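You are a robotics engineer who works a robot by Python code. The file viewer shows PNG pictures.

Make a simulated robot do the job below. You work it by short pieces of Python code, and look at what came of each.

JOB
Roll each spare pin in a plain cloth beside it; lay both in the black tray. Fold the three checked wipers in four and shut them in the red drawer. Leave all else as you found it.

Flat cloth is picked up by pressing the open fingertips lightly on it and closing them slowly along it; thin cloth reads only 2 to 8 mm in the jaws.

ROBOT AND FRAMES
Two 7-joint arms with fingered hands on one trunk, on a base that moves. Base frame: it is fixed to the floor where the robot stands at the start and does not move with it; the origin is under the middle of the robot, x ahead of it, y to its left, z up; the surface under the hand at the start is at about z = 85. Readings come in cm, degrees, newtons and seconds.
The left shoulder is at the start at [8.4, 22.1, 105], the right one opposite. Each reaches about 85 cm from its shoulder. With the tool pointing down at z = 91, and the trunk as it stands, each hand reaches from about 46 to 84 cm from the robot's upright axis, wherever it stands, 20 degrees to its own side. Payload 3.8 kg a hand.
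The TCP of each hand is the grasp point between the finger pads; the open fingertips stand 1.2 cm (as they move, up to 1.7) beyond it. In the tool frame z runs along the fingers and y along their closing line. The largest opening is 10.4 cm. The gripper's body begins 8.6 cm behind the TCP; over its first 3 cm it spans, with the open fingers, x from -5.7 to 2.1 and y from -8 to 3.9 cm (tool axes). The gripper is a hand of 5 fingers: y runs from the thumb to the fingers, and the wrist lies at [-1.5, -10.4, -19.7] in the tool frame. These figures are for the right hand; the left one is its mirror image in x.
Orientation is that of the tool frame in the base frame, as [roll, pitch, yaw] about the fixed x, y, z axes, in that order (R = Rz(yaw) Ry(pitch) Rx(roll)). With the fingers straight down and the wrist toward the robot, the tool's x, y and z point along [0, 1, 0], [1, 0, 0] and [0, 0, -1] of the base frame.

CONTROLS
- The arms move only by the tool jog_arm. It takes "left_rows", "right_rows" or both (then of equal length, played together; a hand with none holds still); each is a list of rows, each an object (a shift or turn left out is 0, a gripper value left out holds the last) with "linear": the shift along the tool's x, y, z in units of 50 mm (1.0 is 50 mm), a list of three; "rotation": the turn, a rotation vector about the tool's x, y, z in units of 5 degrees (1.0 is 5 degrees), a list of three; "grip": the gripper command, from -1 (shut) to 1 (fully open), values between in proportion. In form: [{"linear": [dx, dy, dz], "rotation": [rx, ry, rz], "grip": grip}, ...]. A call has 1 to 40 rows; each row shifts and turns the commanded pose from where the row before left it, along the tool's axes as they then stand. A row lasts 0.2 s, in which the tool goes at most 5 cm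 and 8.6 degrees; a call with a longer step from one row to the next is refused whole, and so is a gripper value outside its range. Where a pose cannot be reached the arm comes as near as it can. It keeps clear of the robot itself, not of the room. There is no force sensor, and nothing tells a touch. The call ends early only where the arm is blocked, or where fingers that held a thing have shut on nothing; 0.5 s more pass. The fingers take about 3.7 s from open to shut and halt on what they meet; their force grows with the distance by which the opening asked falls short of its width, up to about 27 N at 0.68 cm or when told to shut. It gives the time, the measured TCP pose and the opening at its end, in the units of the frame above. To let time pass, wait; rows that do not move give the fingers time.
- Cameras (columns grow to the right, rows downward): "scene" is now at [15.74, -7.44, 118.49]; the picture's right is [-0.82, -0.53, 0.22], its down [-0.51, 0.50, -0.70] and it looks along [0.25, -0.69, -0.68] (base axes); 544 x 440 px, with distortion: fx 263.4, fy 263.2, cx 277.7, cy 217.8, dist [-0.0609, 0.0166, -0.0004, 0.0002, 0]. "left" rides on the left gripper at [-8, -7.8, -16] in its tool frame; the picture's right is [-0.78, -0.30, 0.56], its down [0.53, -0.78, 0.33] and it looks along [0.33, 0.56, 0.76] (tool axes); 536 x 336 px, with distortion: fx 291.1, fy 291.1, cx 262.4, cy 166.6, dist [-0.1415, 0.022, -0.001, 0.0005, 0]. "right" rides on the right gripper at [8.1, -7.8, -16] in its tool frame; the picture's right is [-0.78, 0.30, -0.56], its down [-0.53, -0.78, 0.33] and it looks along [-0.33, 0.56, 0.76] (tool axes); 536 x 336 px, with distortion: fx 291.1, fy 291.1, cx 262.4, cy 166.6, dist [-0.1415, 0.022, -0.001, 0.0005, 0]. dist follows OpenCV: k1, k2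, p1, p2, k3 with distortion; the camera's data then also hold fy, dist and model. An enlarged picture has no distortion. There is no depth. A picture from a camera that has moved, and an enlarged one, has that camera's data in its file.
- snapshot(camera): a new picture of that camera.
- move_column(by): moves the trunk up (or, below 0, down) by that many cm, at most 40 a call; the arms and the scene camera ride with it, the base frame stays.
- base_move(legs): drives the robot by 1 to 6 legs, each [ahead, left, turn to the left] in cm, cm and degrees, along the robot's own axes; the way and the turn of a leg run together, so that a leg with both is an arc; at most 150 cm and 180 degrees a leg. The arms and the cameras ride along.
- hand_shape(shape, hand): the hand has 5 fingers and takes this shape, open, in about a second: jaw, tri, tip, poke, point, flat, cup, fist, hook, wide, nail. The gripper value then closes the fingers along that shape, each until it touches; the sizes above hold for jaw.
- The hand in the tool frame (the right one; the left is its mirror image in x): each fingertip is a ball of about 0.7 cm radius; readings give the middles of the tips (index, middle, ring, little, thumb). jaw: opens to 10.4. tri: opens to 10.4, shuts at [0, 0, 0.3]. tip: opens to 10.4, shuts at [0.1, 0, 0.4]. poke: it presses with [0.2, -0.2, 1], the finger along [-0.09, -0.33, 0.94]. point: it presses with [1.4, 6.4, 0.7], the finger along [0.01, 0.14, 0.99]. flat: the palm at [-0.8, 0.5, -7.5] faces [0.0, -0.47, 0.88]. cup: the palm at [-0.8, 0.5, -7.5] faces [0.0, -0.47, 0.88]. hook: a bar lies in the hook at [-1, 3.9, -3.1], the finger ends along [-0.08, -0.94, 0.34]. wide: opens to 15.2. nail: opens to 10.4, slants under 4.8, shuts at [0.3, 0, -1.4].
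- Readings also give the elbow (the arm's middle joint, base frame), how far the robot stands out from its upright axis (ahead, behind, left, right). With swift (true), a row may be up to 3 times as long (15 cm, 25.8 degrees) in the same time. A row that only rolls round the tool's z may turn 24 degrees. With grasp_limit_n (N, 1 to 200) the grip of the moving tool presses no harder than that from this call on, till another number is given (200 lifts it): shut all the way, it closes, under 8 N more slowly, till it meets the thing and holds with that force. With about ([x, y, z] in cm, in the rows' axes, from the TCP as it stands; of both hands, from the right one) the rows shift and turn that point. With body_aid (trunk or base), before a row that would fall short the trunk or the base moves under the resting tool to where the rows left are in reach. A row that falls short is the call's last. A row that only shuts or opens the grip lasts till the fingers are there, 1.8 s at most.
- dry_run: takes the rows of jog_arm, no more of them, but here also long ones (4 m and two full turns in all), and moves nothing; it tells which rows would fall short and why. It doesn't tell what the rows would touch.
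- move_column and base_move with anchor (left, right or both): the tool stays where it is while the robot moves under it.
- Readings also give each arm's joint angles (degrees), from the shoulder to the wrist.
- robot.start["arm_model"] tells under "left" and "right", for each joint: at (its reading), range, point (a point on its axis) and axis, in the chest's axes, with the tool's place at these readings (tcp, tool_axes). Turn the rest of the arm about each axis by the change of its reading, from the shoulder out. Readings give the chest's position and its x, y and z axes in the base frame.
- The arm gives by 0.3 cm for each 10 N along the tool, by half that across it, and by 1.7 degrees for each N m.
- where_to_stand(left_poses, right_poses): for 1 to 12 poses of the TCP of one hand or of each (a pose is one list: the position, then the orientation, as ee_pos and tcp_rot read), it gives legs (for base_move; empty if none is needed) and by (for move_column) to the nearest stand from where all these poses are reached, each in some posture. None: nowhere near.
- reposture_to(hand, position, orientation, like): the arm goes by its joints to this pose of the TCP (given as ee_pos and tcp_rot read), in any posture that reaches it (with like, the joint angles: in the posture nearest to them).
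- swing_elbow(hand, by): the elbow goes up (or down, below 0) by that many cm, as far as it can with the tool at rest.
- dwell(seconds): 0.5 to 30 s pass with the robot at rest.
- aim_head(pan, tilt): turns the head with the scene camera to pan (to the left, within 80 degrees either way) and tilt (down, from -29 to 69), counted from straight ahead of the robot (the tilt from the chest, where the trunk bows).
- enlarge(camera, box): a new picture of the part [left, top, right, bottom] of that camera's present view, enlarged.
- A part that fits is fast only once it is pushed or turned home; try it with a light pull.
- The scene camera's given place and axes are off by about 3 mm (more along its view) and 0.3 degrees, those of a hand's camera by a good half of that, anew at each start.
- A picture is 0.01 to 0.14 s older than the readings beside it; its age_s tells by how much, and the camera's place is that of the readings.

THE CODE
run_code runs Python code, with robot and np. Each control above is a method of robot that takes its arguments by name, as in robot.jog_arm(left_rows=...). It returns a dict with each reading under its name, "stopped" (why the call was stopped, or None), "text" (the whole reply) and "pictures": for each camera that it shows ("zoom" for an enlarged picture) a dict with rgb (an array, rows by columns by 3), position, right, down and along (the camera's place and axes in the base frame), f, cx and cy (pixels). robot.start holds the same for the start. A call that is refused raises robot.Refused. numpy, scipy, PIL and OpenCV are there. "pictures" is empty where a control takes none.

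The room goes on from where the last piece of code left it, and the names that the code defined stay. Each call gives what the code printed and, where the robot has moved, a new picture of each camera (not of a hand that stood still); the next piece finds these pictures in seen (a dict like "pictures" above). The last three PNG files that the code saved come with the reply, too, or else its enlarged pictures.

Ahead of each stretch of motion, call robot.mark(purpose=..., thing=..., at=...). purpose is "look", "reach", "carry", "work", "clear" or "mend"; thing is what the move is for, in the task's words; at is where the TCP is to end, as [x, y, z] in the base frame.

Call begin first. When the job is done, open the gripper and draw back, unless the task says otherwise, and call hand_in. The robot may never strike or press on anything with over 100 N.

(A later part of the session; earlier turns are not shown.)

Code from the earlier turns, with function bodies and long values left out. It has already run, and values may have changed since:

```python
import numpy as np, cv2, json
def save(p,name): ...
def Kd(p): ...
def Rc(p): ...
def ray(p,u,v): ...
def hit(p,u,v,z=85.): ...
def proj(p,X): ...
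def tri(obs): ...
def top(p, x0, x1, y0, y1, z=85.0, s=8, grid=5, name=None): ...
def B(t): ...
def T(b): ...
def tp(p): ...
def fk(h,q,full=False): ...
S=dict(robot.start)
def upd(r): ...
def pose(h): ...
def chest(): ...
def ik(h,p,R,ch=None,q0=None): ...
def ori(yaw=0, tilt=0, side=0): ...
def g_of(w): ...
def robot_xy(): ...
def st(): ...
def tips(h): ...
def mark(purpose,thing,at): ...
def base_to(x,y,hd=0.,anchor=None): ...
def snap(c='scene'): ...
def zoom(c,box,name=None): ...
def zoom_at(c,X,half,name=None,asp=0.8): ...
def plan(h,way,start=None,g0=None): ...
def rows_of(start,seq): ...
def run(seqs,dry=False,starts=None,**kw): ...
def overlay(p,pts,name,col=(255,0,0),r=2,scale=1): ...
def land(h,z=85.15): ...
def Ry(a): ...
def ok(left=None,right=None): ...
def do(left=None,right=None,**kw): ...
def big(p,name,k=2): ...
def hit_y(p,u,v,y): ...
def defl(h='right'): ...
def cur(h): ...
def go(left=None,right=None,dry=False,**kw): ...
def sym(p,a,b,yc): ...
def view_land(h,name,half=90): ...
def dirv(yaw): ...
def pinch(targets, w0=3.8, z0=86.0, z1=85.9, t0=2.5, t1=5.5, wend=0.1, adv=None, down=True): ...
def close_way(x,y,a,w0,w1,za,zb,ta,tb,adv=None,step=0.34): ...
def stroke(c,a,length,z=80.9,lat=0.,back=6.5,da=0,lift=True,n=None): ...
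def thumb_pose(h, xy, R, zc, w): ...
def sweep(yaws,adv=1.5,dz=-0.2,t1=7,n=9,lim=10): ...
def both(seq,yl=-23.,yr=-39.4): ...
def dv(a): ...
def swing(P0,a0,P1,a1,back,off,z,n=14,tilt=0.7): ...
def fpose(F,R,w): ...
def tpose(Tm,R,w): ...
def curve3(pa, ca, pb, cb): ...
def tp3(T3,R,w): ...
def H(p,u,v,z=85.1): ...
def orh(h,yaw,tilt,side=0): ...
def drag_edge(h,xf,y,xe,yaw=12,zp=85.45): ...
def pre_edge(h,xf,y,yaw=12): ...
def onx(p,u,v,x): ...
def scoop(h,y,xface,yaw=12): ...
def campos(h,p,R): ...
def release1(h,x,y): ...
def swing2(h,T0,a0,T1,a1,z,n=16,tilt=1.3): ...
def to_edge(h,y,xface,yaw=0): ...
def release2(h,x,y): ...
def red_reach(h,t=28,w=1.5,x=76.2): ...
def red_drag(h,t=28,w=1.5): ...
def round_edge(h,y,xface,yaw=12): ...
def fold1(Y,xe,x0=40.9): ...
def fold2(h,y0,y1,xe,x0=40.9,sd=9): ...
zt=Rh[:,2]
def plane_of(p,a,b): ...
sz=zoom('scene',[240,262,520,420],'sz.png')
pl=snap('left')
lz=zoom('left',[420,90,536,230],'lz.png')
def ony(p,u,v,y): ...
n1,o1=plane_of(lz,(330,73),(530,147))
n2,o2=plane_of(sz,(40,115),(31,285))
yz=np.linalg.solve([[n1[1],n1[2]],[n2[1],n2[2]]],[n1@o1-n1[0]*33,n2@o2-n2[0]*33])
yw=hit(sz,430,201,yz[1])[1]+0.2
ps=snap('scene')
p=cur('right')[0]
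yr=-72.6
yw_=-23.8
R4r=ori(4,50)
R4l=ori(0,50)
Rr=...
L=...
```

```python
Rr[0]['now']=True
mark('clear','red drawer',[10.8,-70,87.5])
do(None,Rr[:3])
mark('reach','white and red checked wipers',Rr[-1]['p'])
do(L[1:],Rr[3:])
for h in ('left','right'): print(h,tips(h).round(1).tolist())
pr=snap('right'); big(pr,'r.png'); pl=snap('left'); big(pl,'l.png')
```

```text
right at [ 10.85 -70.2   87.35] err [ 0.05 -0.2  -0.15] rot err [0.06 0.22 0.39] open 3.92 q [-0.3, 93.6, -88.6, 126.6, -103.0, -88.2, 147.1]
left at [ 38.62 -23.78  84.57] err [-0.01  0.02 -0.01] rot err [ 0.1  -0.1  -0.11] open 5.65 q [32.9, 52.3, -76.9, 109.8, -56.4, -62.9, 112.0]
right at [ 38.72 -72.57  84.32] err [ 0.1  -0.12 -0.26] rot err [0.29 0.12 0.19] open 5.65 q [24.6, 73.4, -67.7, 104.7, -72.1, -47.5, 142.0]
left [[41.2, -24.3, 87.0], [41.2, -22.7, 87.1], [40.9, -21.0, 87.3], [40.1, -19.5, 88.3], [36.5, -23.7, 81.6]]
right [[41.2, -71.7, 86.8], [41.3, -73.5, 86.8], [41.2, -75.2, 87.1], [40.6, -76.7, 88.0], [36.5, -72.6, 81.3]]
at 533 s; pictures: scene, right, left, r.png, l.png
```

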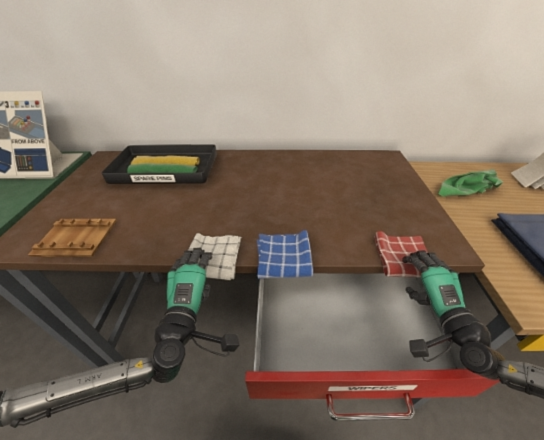

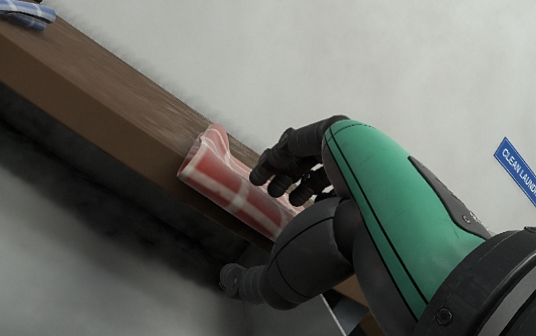

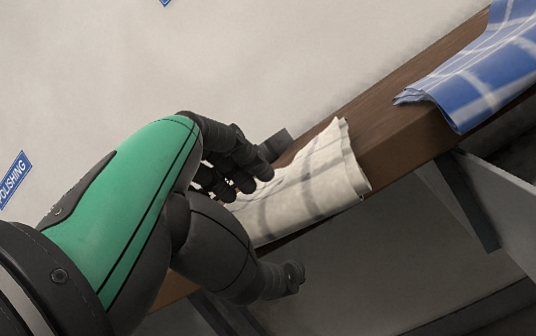

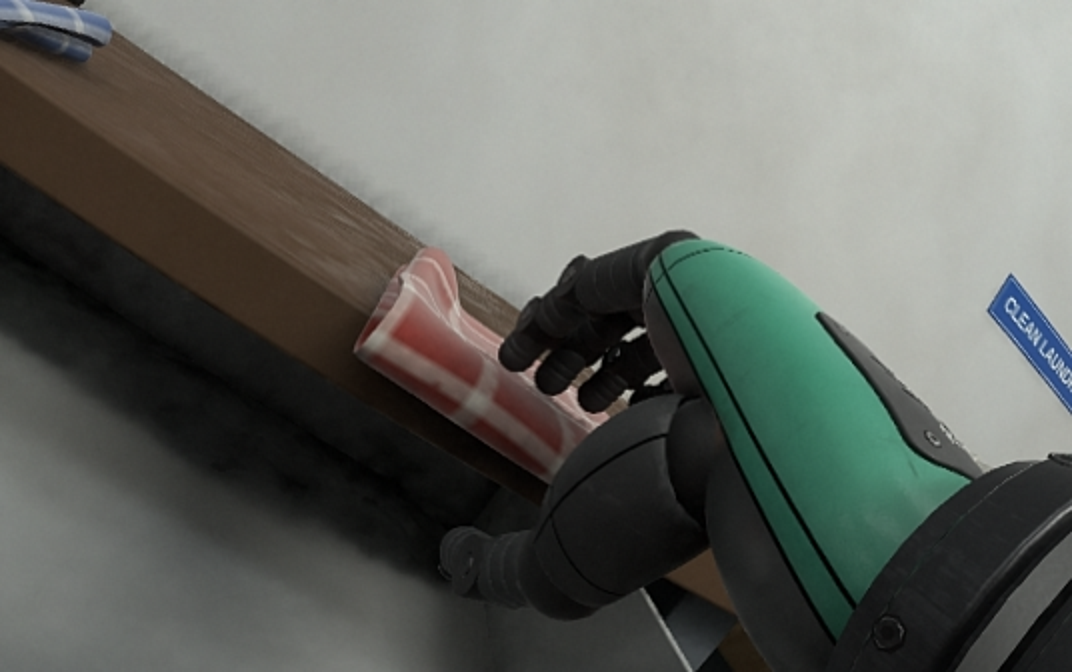

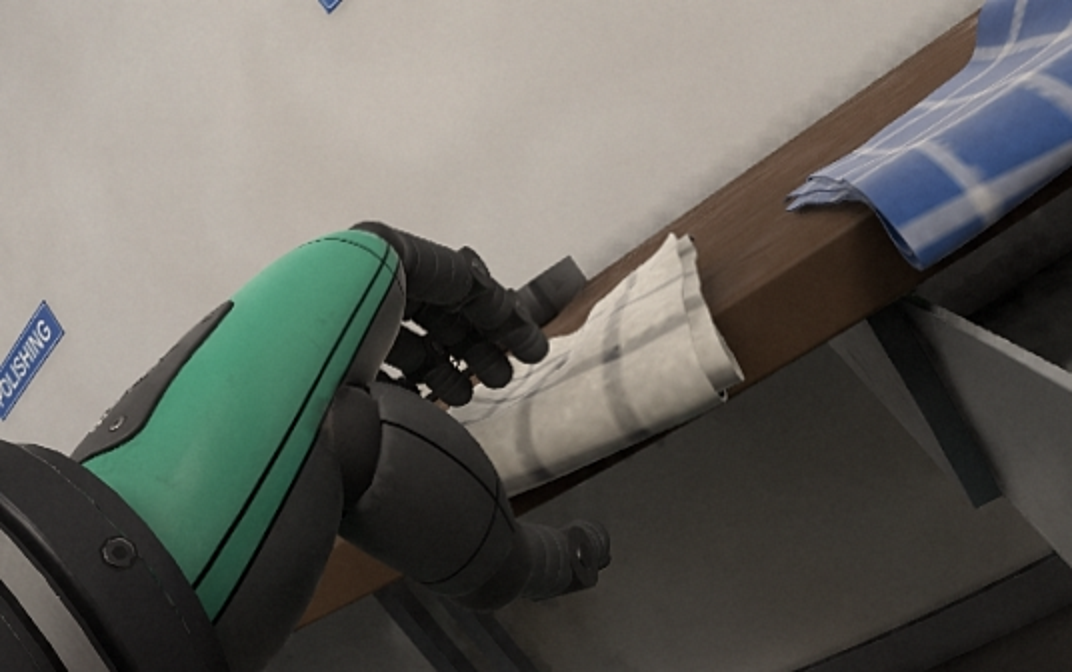

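```python
def scoop4(h,y,R,dz=0,xf=39.25):
    return [dict(p=tpose([xf,y,81.3+dz],R,6.6),R=R,w=6.6,n=4),dict(p=tpose([xf,y,84.7+dz],R,3.8),w=3.8,n=6),dict(p=tpose([xf+0.7,y,85.9+dz],R,2.8),w=2.8,n=3)]
L=scoop4('left',yw_,R4l); Rr=scoop4('right',yr,R4r,0.25,39.2)
do(L,Rr)
for h in ('left','right'): print(h,tips(h).round(1).tolist())
zoom_at('right',pose('right')[0],110,'rz.png'); zoom_at('left',pose('left')[0],110,'lz.png');
```

```text
left at [ 41.07 -23.82  87.71] err [-0.05 -0.02 -0.02] rot err [ 0.1  -0.1  -0.11] open 2.74 q [36.7, 52.8, -75.0, 111.3, -50.6, -60.8, 107.9]
right at [ 41.13 -72.7   87.67] err [ 0.07 -0.18 -0.31] rot err [0.39 0.13 0.09] open 2.77 q [27.3, 74.7, -64.6, 106.5, -66.8, -43.0, 138.3]
left [[42.7, -24.4, 89.1], [42.7, -22.8, 89.1], [42.4, -21.1, 89.3], [41.6, -19.7, 90.1], [40.0, -23.8, 85.8]]
right [[42.7, -72.0, 89.0], [42.9, -73.7, 89.0], [42.6, -75.5, 89.2], [41.9, -77.0, 90.1], [40.1, -72.7, 86.0]]
at 536 s; pictures: scene, right, left, rz.png, lz.png
```

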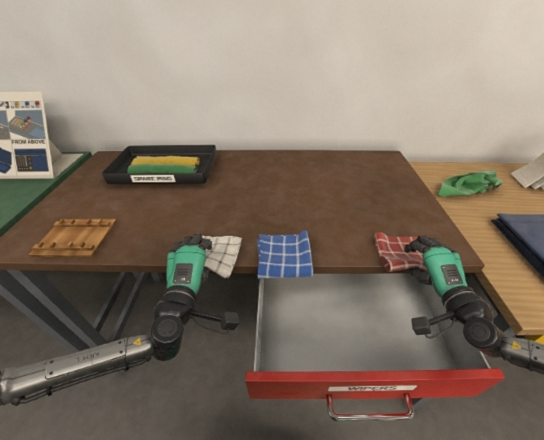

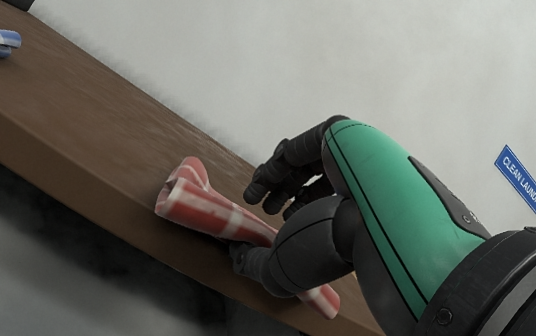

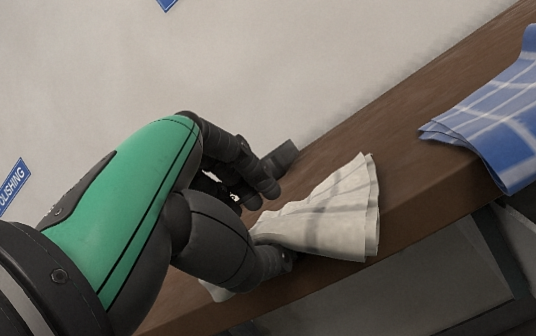

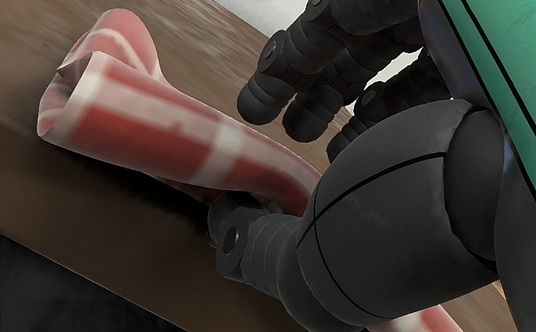

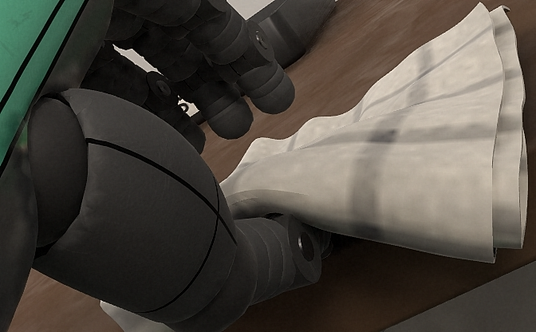

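```python
def close4(y,R,dz=0,x=40.9):
    return [dict(p=tpose([x,y,86.0+dz],R,1.9),w=1.9,n=3),dict(p=tpose([x+0.1,y,86.2+dz],R,0),w=0,n=5),dict(n=2)]
do(close4(yw_,R4l),close4(yr,R4r,0.25),grasp_limit_n=10)
for h in ('left','right'): print(h,S[h+'_fingertips'])
zoom_at('right',pose('right')[0],110,'rz.png'); zoom_at('left',pose('left')[0],110,'lz.png')
ps=snap('scene'); top(ps,32,56,-84,-12,z=85.5,s=14,grid=2,name='t.png');
```

```text
left at [ 41.2  -23.72  86.95] err [-0.07  0.08 -0.  ] rot err [ 0.1  -0.2  -0.11] open 0.65 q [36.2, 51.9, -75.0, 109.4, -51.7, -60.2, 109.0]
right at [ 40.95 -72.73  87.04] err [-0.31 -0.15 -0.16] rot err [0.46 0.53 0.09] open 2.16 q [26.8, 74.1, -64.6, 105.6, -67.4, -42.8, 138.8]
left [[-0.63, 1.04, 0.36], [0.97, 0.77, 0.32], [2.77, 0.51, 0.06], [4.3, 0.69, -1.19], [-0.07, -0.67, 0.0]]
right [[0.61, 1.45, 0.28], [-1.11, 1.56, 0.3], [-2.85, 1.37, 0.02], [-4.23, 1.52, -1.16], [0.02, -1.47, 0.22]]
at 540 s; pictures: scene, right, left, rz.png, lz.png, t.png
```

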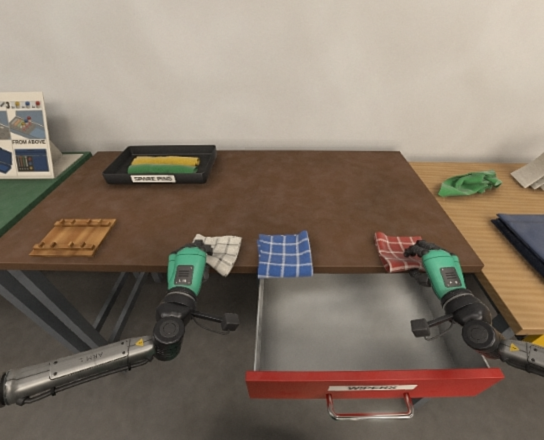

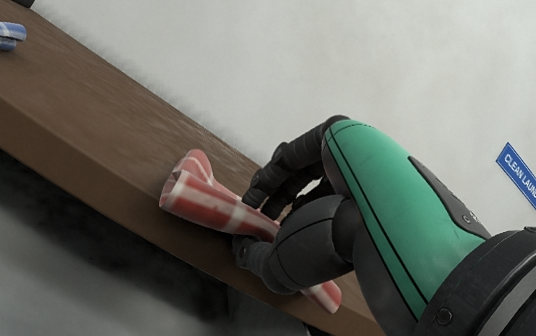

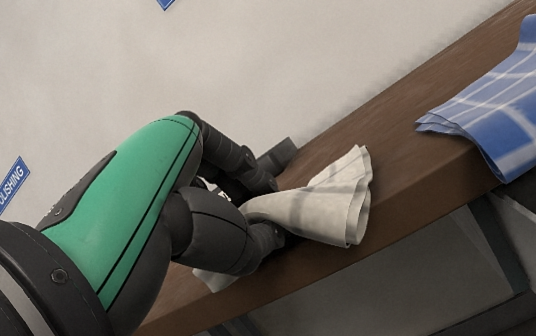

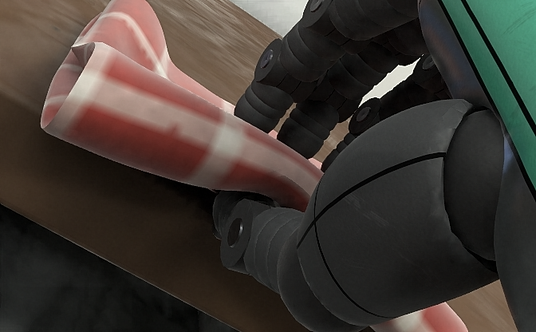

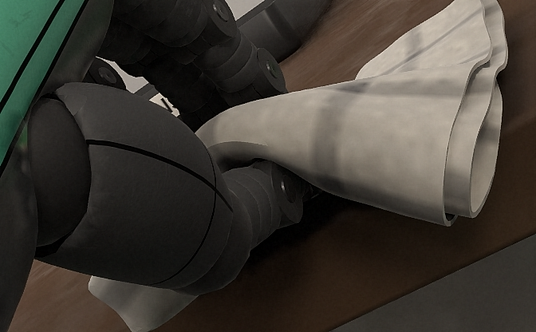

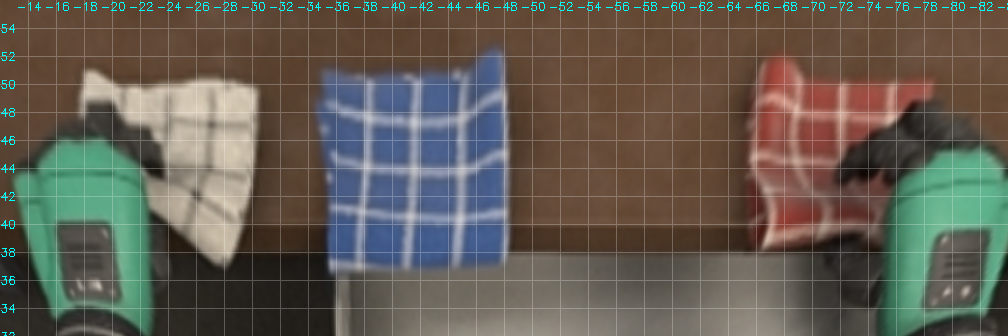

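```python
p=cur('right')[0]
do(None,[dict(p=p+[0,0,0.7],n=2),dict(n=5)],grasp_limit_n=10)
print(S['right_fingertips'])
zoom_at('right',pose('right')[0],110,'rz.png');
```

```text
right at [ 41.1  -72.71  87.49] err [-0.16 -0.13 -0.41] rot err [0.36 0.53 0.19] open 2.16 q [27.0, 74.6, -64.3, 106.3, -66.6, -42.6, 138.1]
[[0.61, 1.45, 0.28], [-1.11, 1.56, 0.3], [-2.85, 1.37, 0.02], [-4.23, 1.52, -1.16], [0.01, -1.85, 0.19]]
at 544 s; pictures: scene, right, rz.png
```

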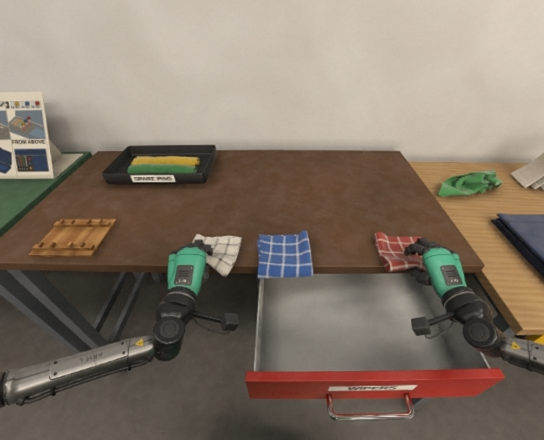

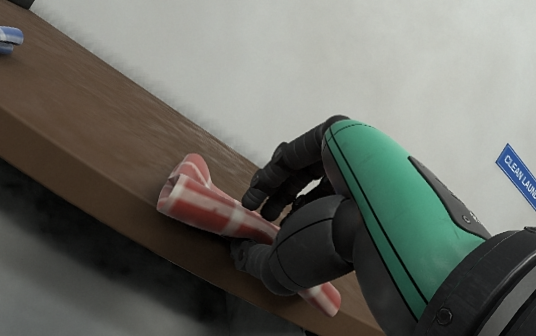

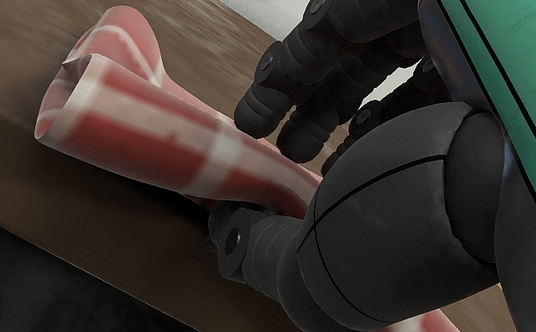

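```python
p=cur('right')[0]
do(None,[dict(p=p+[0.2,0,0.3],w=2.8,now=True,n=3),dict(p=p+[0.1,0,-0.2],w=0,n=7),dict(n=2)],grasp_limit_n=10)
print(S['right_fingertips'])
zoom_at('right',pose('right')[0],110,'rz.png');
```

```text
right at [ 41.2  -72.7   87.53] err [-0.16 -0.12 -0.17] rot err [0.37 0.43 0.19] open 2.66 q [27.0, 74.3, -64.1, 106.1, -66.6, -42.4, 138.1]
[[0.61, 1.75, 0.34], [-1.0, 1.73, 0.29], [-2.78, 1.34, -0.08], [-4.23, 1.76, -1.2], [0.01, -1.9, 0.19]]
at 578 s; pictures: scene, right, rz.png
```

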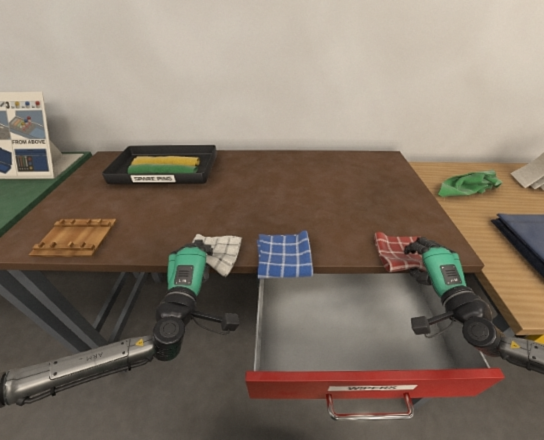

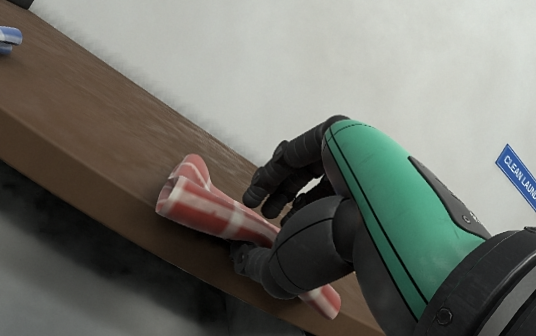

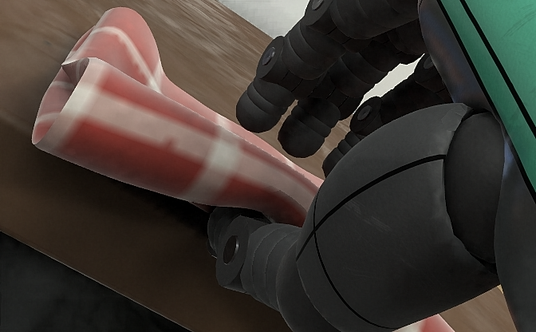

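```python
print(S.get('text'))
print(tips('right').round(2))
zoom_at('scene',[41,-72,86],35,'sz.png');
```

```text
t: 577.4
left_ee_pos: [34.59, -32.7, 86.92]
left_tcp_rot: [129.9, -0.1, 76.4]
left_opening: 0.58
left_shape: jaw
left_fingertips: [[-0.59, 0.85, 0.35], [0.97, 0.77, 0.32], [2.77, 0.51, 0.06], [4.26, 0.65, -1.2], [-0.11, -0.74, 0.17]]
left_joint angles: [36.2, 51.9, -74.9, 109.4, -51.7, -60.2, 109.0]
left_elbow: [2.89, 2.51, 103.68]
right_ee_pos: [23.11, -80.31, 87.53]
right_tcp_rot: [130.4, -0.4, 80.7]
right_opening: 2.66
right_shape: jaw
right_fingertips: [[0.61, 1.75, 0.34], [-1.0, 1.73, 0.29], [-2.78, 1.34, -0.08], [-4.23, 1.76, -1.2], [0.01, -1.9, 0.19]]
right_joint angles: [27.0, 74.3, -64.1, 106.1, -66.6, -42.4, 138.1]
right_elbow: [-24.2, -86.5, 111.41]
right joints allow a turn about the tool's z of: [310.0, -50.0]
trunk travel left (down, up): [-27.9, 17.7]
robot x, y, heading: [-21.29, -36.2, -13.0]
stands out: [56.0, 37.0, 51.0, 56.0]
chest position: [-21.87, -36.24, 120.84]
chest axes: [[0.9705, -0.2265, -0.0824], [0.2273, 0.9738, -0.0001], [0.0802, -0.0187, 0.9966]]
head pan, tilt: [-0.1, 35.9]
[[ 42.55 -72.    88.65]
 [ 42.62 -73.61  88.65]
 [ 42.21 -75.43  88.58]
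 [ 41.74 -76.92  89.62]
 [ 40.12 -72.76  85.96]]
at 580 s; pictures: sz.png
```

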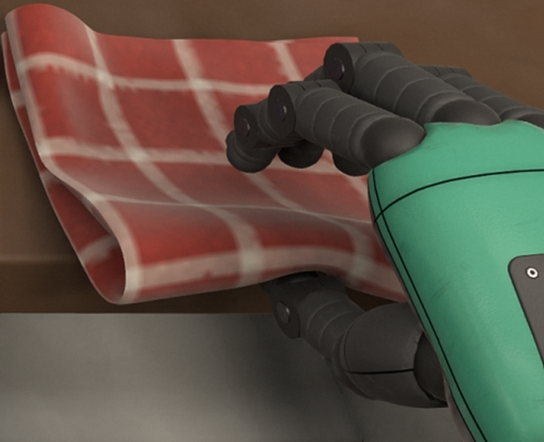

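```python
way=[dict(p=tpose([40.5,yr,87.2],R4r,3.1),w=3.1,n=3),dict(p=tpose([41.1,yr,87.2],R4r,0),w=0,n=7)]
r=do(None,way,grasp_limit_n=12)
print(S['t'],S['right_fingertips'],tips('right').round(2))
zoom_at('right',pose('right')[0],110,'rz.png');
```

```text
right at [ 41.44 -72.8   87.7 ] err [ 0.08 -0.22 -0.25] rot err [0.38 0.23 0.09] open 0.0 q [26.8, 74.4, -63.6, 106.0, -66.9, -42.3, 138.3]
584.1 [[0.58, 0.71, 0.6], [-1.09, 0.52, 0.55], [-2.78, 0.02, 0.09], [-4.29, 0.23, -1.21], [0.04, -0.98, 0.39]] [[ 42.32 -72.16  87.86]
 [ 42.27 -73.84  87.73]
 [ 41.72 -75.57  87.64]
 [ 40.98 -77.14  88.63]
 [ 41.11 -72.78  86.7 ]]
at 584 s; pictures: scene, right, rz.png
```

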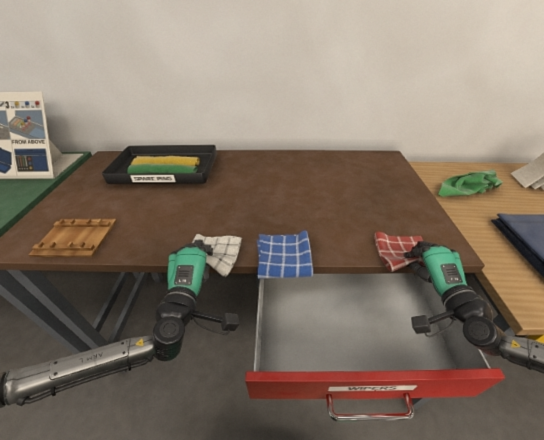

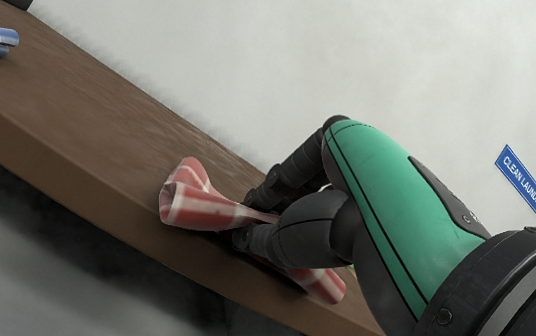

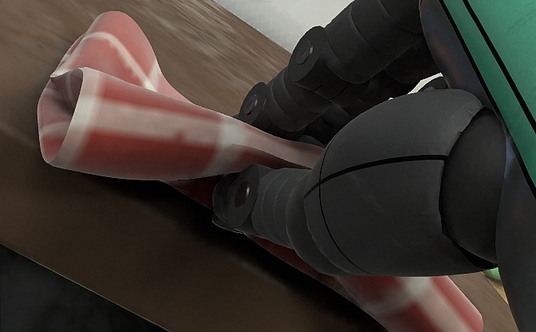

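```python
L=[dict(p=[40,yw_,91],R=ori(0,48),n=3),dict(p=[34.5,-27,95.5],R=ori(-2,46),n=4),dict(p=[32,-36,95.5],n=4),dict(p=[32,-44,95],R=ori(0,45),n=4)]
Rr=[dict(p=[40,yr,91],R=ori(3,48),n=3),dict(p=[35,-73,95],R=ori(2,46),n=5),dict(p=[32.5,-73.5,94],R=ori(0,45),n=5),dict(p=[32.5,-73.6,92],n=2)]
mark('carry','white and red checked wipers',[32.5,-73.6,92])
do(L,Rr); st()
pr=snap('right'); big(pr,'r.png'); pl=snap('left'); big(pl,'l.png'); ps=snap('scene'); zoom('scene',[220,215,500,400],'sz.png');
```

```text
left at [ 31.96 -43.94  94.97] err [-0.04  0.06 -0.03] rot err [ 0.    0.1  -0.41] open 0.58 q [38.8, 22.1, -80.3, 120.0, -43.5, -88.6, 78.2]
right at [ 32.56 -73.81  91.77] err [ 0.06 -0.21 -0.23] rot err [0.1  0.3  0.29] open 0.0 q [22.1, 94.4, -66.0, 128.8, -55.3, -52.3, 134.0]
t 588.4 stop None base [-12.26 -40.17   0.49] chest [-12.68 -40.37 120.74]
left [ 31.96 -43.94  94.97] y [ 0.71 -0.01  0.71] z [ 0.71 -0.01 -0.71] open 0.58 q [38.8, 22.1, -80.3, 120.0, -43.5, -88.6, 78.2]
right [ 32.56 -73.81  91.77] y [0.71 0.   0.7 ] z [ 0.7   0.   -0.71] open 0.0 q [22.1, 94.4, -66.0, 128.8, -55.3, -52.3, 134.0]
at 589 s; pictures: scene, right, left, r.png, l.png, sz.png
```

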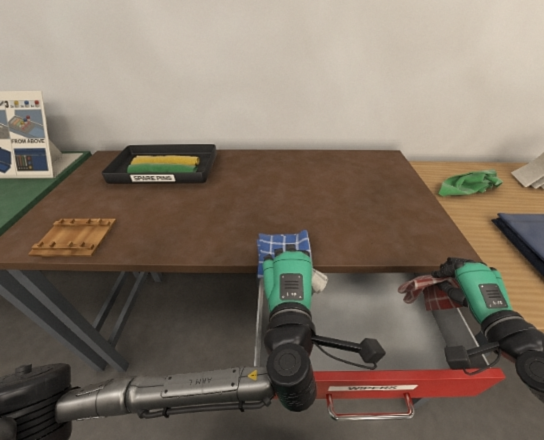

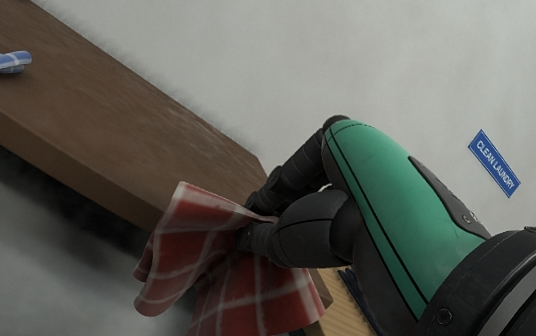

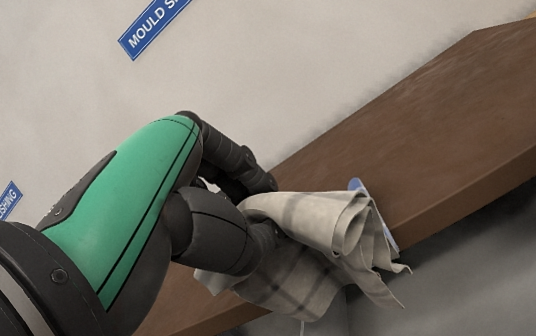

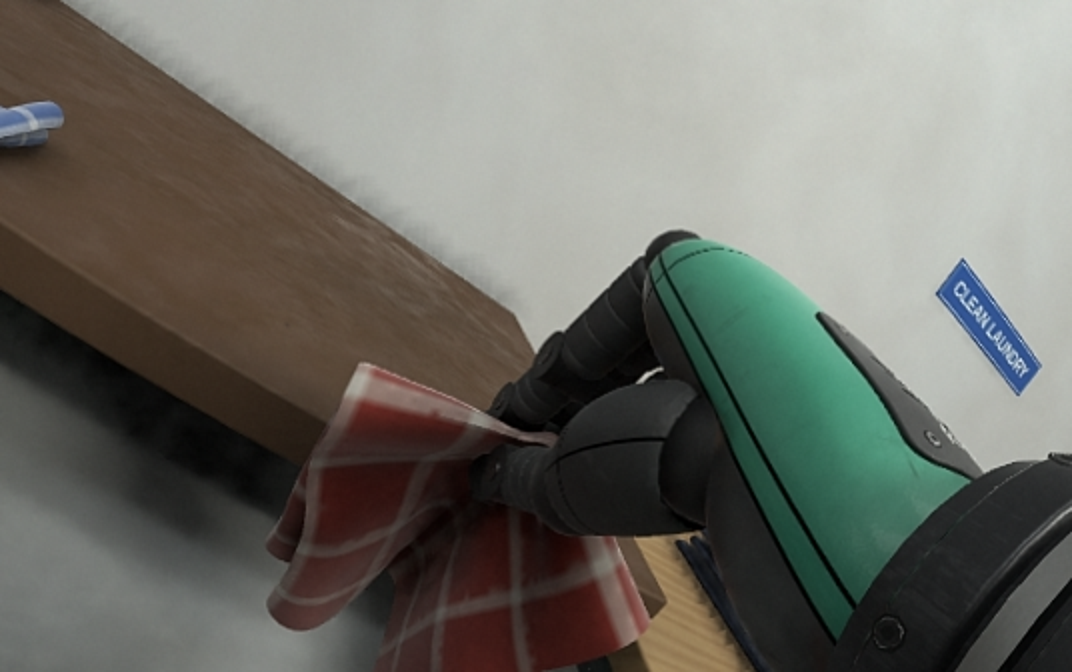

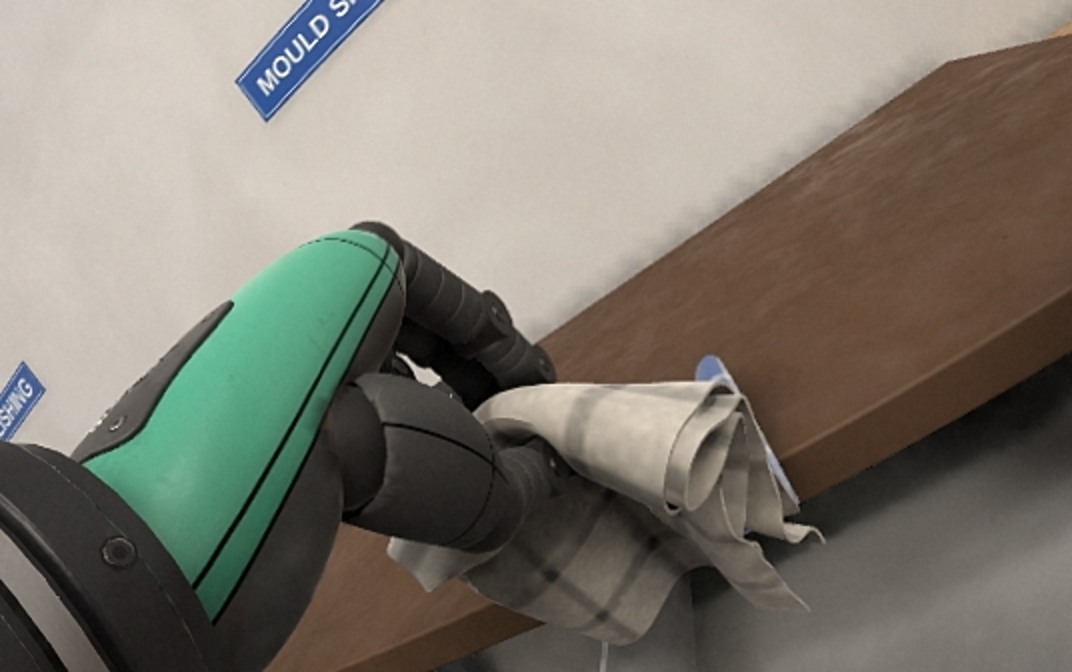

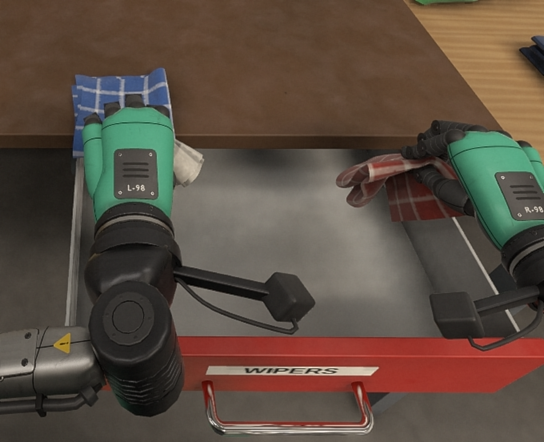

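```python
sz=zoom('scene',[220,215,500,400])
print('red',tri([(sz,339,181),(pr,272/2,550/2)])[0].round(1),tri([(sz,352,203),(pr,285/2,622/2)])[0].round(1))
print('red bottom', [hit(sz,393,220,z).round(1) for z in (82,83)],[hit(sz,447,217,z).round(1) for z in (82,83)])
for y in (-48,-50): print('white corner',ony(pl,808/2,610/2,y),ony(pl,822/2,540/2,y))
for y in (-42,-44): print('white mid',ony(pl,610/2,642/2,y))
for y in (-37,-39): print('white left',ony(pl,470/2,580/2,y),ony(pl,430/2,590/2,y))
```

```text
red [ 37.1 -70.1  79.9] [ 35.2 -71.8  78.1]
red bottom [array([ 30.3, -73.2,  82. ]), array([ 29.7, -72.6,  83. ])] [array([ 30.7, -79.8,  82. ]), array([ 30.1, -79. ,  83. ])]
white corner [ 31.66 -48.    84.31] [ 46.18 -48.    74.59]
white corner [ 22.89 -50.    93.05] [ 29.73 -50.    88.47]
white mid [ 30.21 -42.    87.85]
white mid [ 27.11 -44.    90.5 ]
white left [ 33.11 -37.    90.88] [ 31.01 -37.    92.39]
white left [ 30.67 -39.    92.22] [ 28.86 -39.    93.53]
at 590 s; pictures: 1027_zoom.png
```

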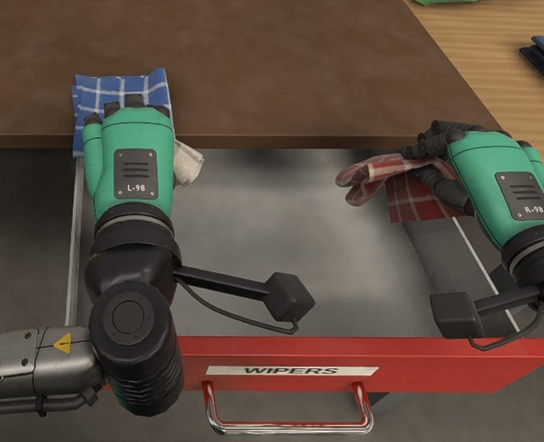

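```python
def lay1(h,y,dz=0):
    return [dict(p=[34.5,y,87.5+dz],R=orh(h,0,45),n=3),dict(p=[37.8,y,84.2+dz],n=3),dict(p=[38.0,y,82.6+dz],R=orh(h,0,43),n=2),dict(n=1),dict(p=[32.5,y,80.4+dz],R=orh(h,0,31),n=7)]
way=lay1('right',-73.3,0.2)
mark('carry','red checked wiper',[29,-73.3,74.5])
do(None,way)
pr=snap('right'); big(pr,'r.png'); ps=snap('scene'); zoom('scene',[350,250,500,380],'sz.png');
```

```text
right at [ 32.56 -73.53  80.38] err [ 0.06 -0.23 -0.22] rot err [0.2  0.   0.09] open 0.0 q [23.6, 81.5, -69.9, 115.7, -46.3, -42.5, 124.7]
at 594 s; pictures: scene, right, r.png, sz.png
```

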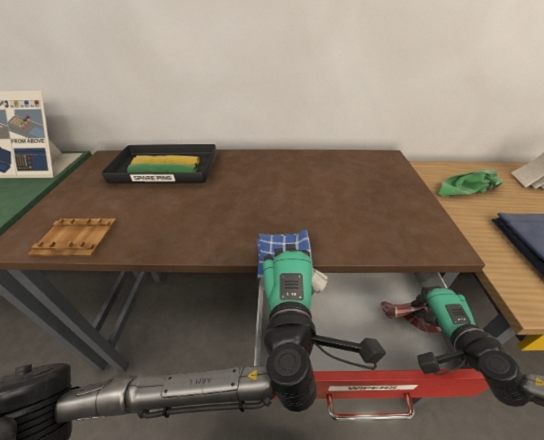

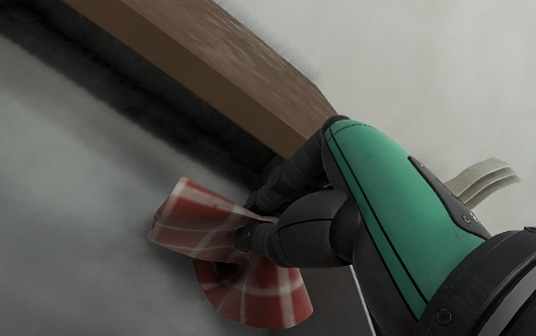

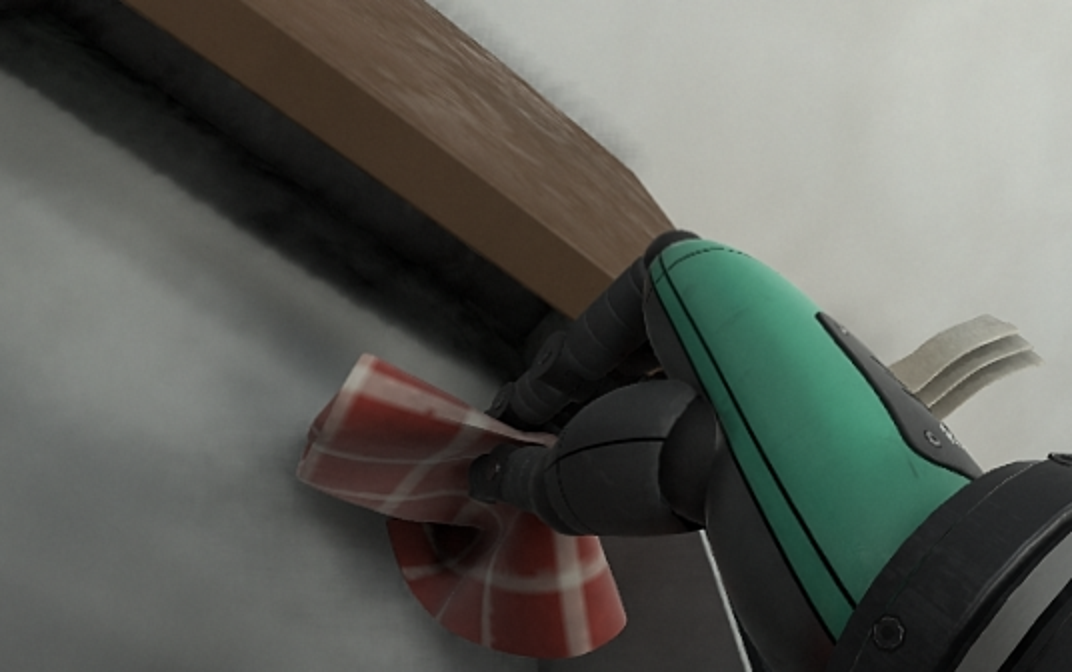

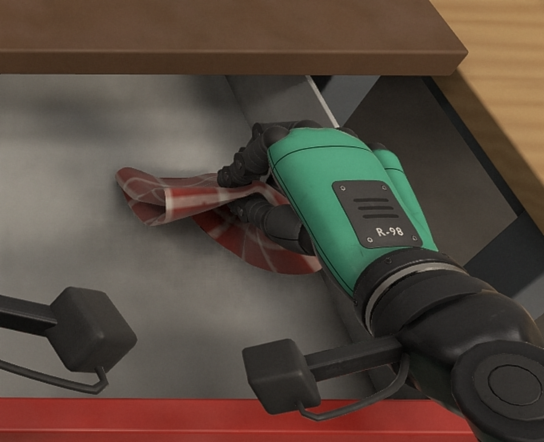

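```python
sz=zoom('scene',[372,288,456,350],'sz.png'); rz=zoom('right',[130,160,330,336],'rz.png')
for u,v in[(388,520),(405,580),(440,625),(490,650),(560,660),(625,630),(298,478),(340,502),(400,520)]: print((u,v),H(pr,u,v,72.1))
sz2=zoom('scene',[350,250,500,380])
for u,v in[(190,218),(240,258),(280,273),(322,270),(118,172),(150,224)]: print((u,v),hit(sz2,u,v,72.1).round(1))
top(pr,22,46,-84,-62,z=72.1,s=30,grid=2,name='t.png');
```

```text
(388, 520) [ 35.  -73.2  72.1]
(405, 580) [ 32.5 -74.5  72.1]
(440, 625) [ 31.2 -76.3  72.1]
(490, 650) [ 31.  -78.7  72.1]
(560, 660) [ 31.8 -82.6  72.1]
(625, 630) [ 35.1 -87.4  72.1]
(298, 478) [ 34.7 -69.   72.1]
(340, 502) [ 34.6 -71.   72.1]
(400, 520) [ 35.3 -73.8  72.1]
(190, 218) [ 34.1 -72.3  72.1]
(240, 258) [ 30.9 -74.9  72.1]
(280, 273) [ 29.7 -77.4  72.1]
(322, 270) [ 30.  -80.7  72.1]
(118, 172) [ 38.1 -67.8  72.1]
(150, 224) [ 33.6 -69.   72.1]
at 594 s; pictures: sz.png, rz.png, t.png
```

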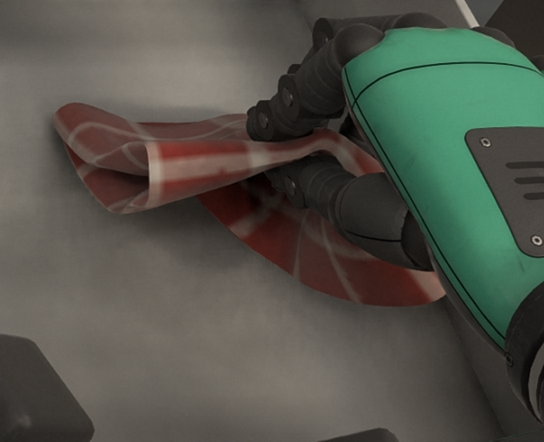

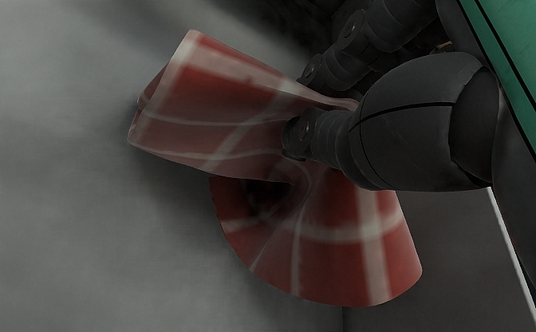

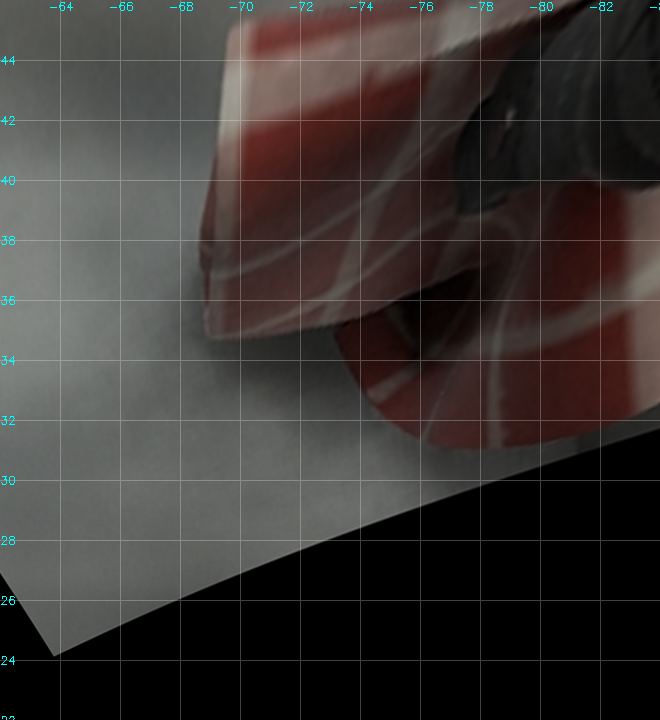

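```python
way=[dict(p=[30.2,-71.2,77.8],R=ori(8,20),n=5),dict(p=[29,-69.8,75.6],R=ori(10,13),n=5)]
do(None,way)
pr=snap('right'); big(pr,'r.png'); sz=zoom('scene',[360,290,460,364],'sz.png');
```

```text
right at [ 29.08 -69.96  75.42] err [ 0.08 -0.16 -0.18] rot err [ 0.21 -0.06  0.19] open 0.0 q [29.3, 79.5, -73.5, 115.0, -18.2, -28.2, 95.8]
at 597 s; pictures: scene, right, r.png, sz.png
```

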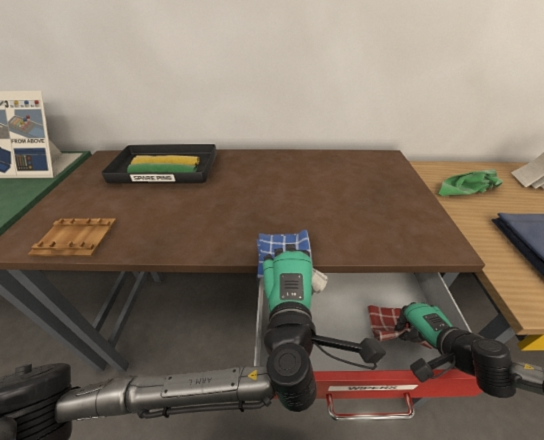

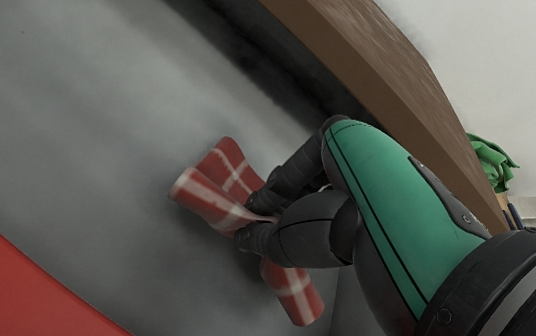

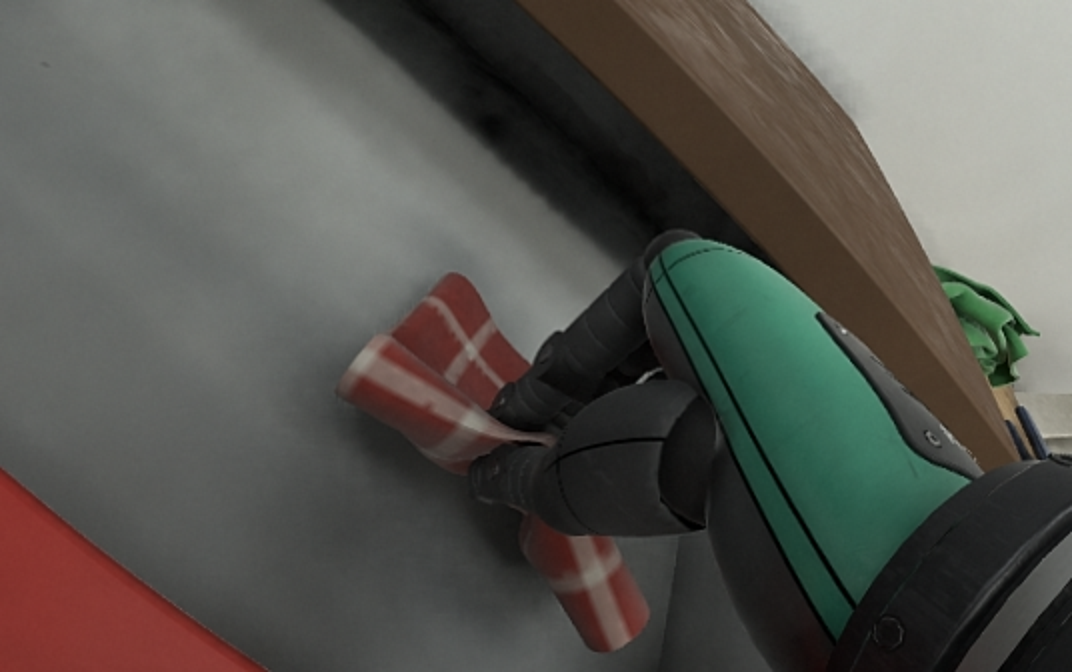

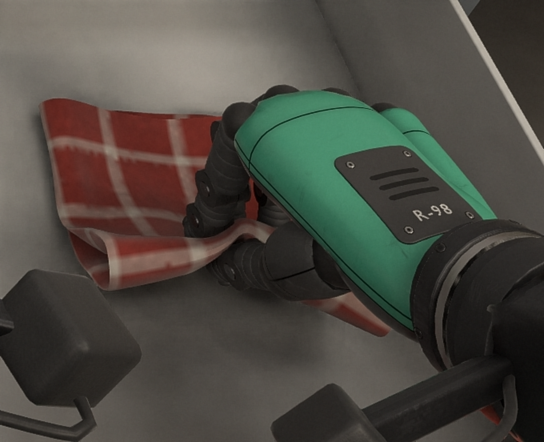

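```python
Ra=ori(0,12); Rb=ori(0,6)
way=[dict(p=[30.5,-73.2,74.5],R=Ra,n=6),dict(p=fpose([30.9,-73.2,74.2],Rb,3.8),R=Rb,w=3.8,n=7)]
do(None,way); print(tips('right').round(1))
pr=snap('right'); big(pr,'r.png'); sz=zoom('scene',[360,290,460,364],'sz.png');
```

```text
right at [ 28.38 -73.48  74.07] err [ 0.1  -0.28 -0.21] rot err [-0.1   0.1  -0.11] open 3.78 q [31.6, 79.7, -74.1, 113.5, -0.9, -33.8, 88.2]
[[ 30.9 -72.9  73.9]
 [ 31.1 -74.6  73.9]
 [ 31.  -76.3  74.4]
 [ 31.  -77.6  75.6]
 [ 25.7 -73.4  73.5]]
at 600 s; pictures: scene, right, r.png, sz.png
```

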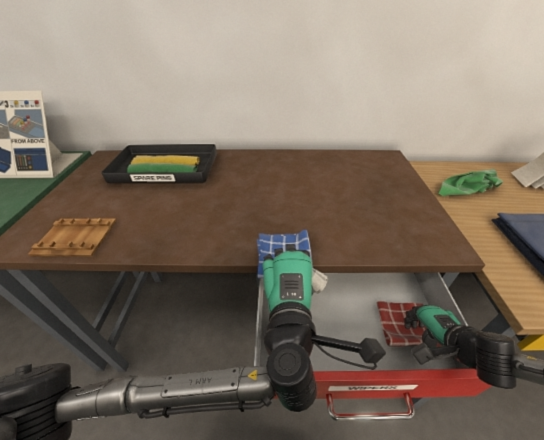

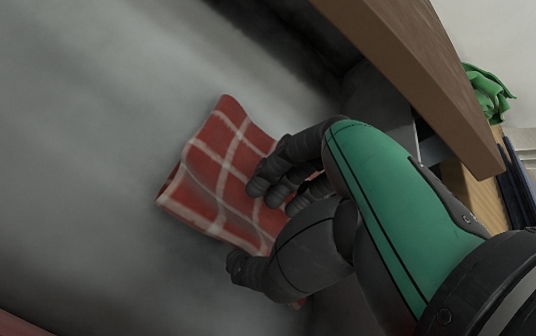

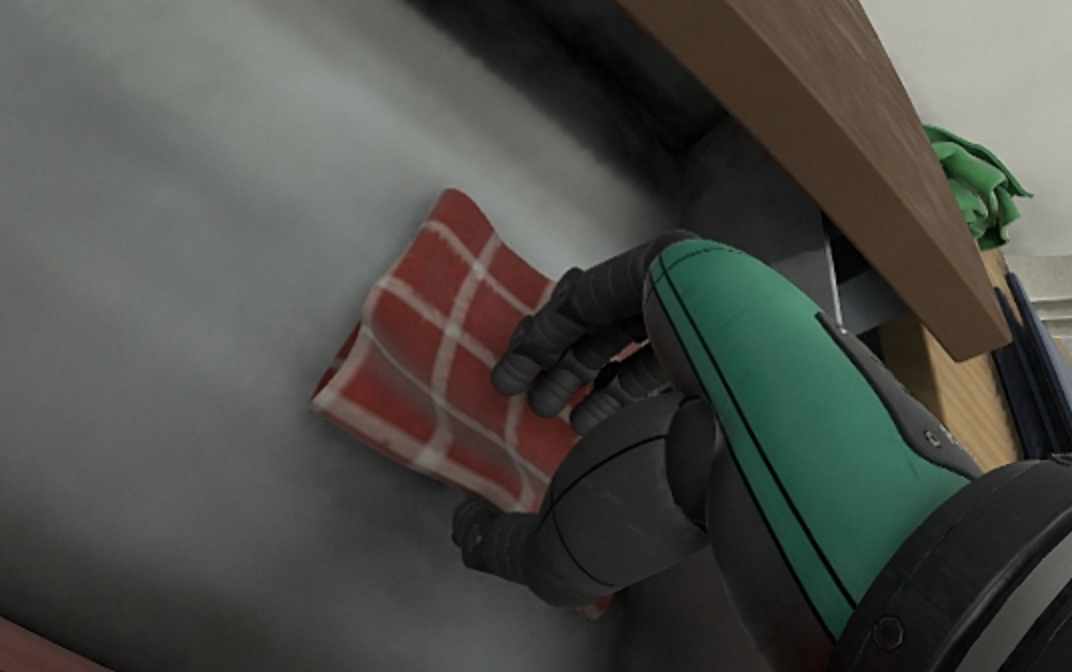

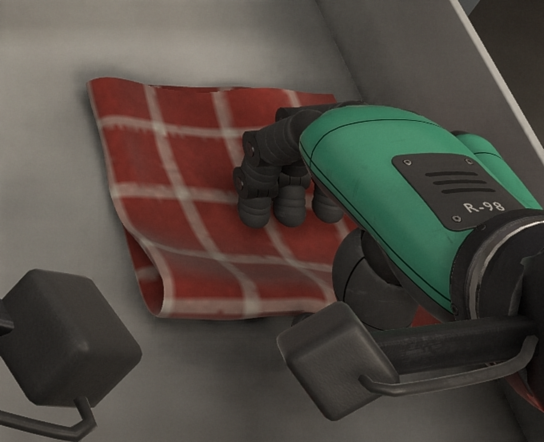

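```python
mark('clear','red checked wiper',[35,-88,95])
p=cur('right')[0]
do([dict(n=7),dict(p=[32,-50,94],n=4)],[dict(p=[p[0]-0.2,p[1]+0.3,78],n=3),dict(p=[30,-74,86],R=ori(3,15),n=4),dict(p=[35,-88,95],R=ori(10,25),n=6)])
mark('carry','white checked wiper',[29,-59.5,75])
way=[dict(p=[32.5,-57.8,92],n=4)]+lay1('left',-57.8,0)
do(way,None)
pl=snap('left'); big(pl,'l.png'); sz=zoom('scene',[290,270,450,390],'sz.png'); pr=snap('right'); big(pr,'r.png')
```

```text
left at [ 31.92 -49.86  93.9 ] err [-0.08  0.14 -0.1 ] rot err [ 0.1   0.1  -0.31] open 0.58 q [39.1, 10.5, -82.3, 109.0, -45.6, -89.7, 78.6]
right at [ 35.11 -88.27  94.76] err [ 0.11 -0.27 -0.24] rot err [0.03 0.41 0.09] open 3.82 q [58.7, 103.8, -80.6, 106.1, -13.3, 6.3, 101.1]
left at [ 32.44 -57.65  80.3 ] err [-0.06  0.15 -0.1 ] rot err [ 0.2  -0.1  -0.21] open 0.32 q [38.9, -5.9, -86.5, 76.4, -34.7, -81.2, 91.1]
at 608 s; pictures: scene, right, left, l.png, sz.png, r.png
```

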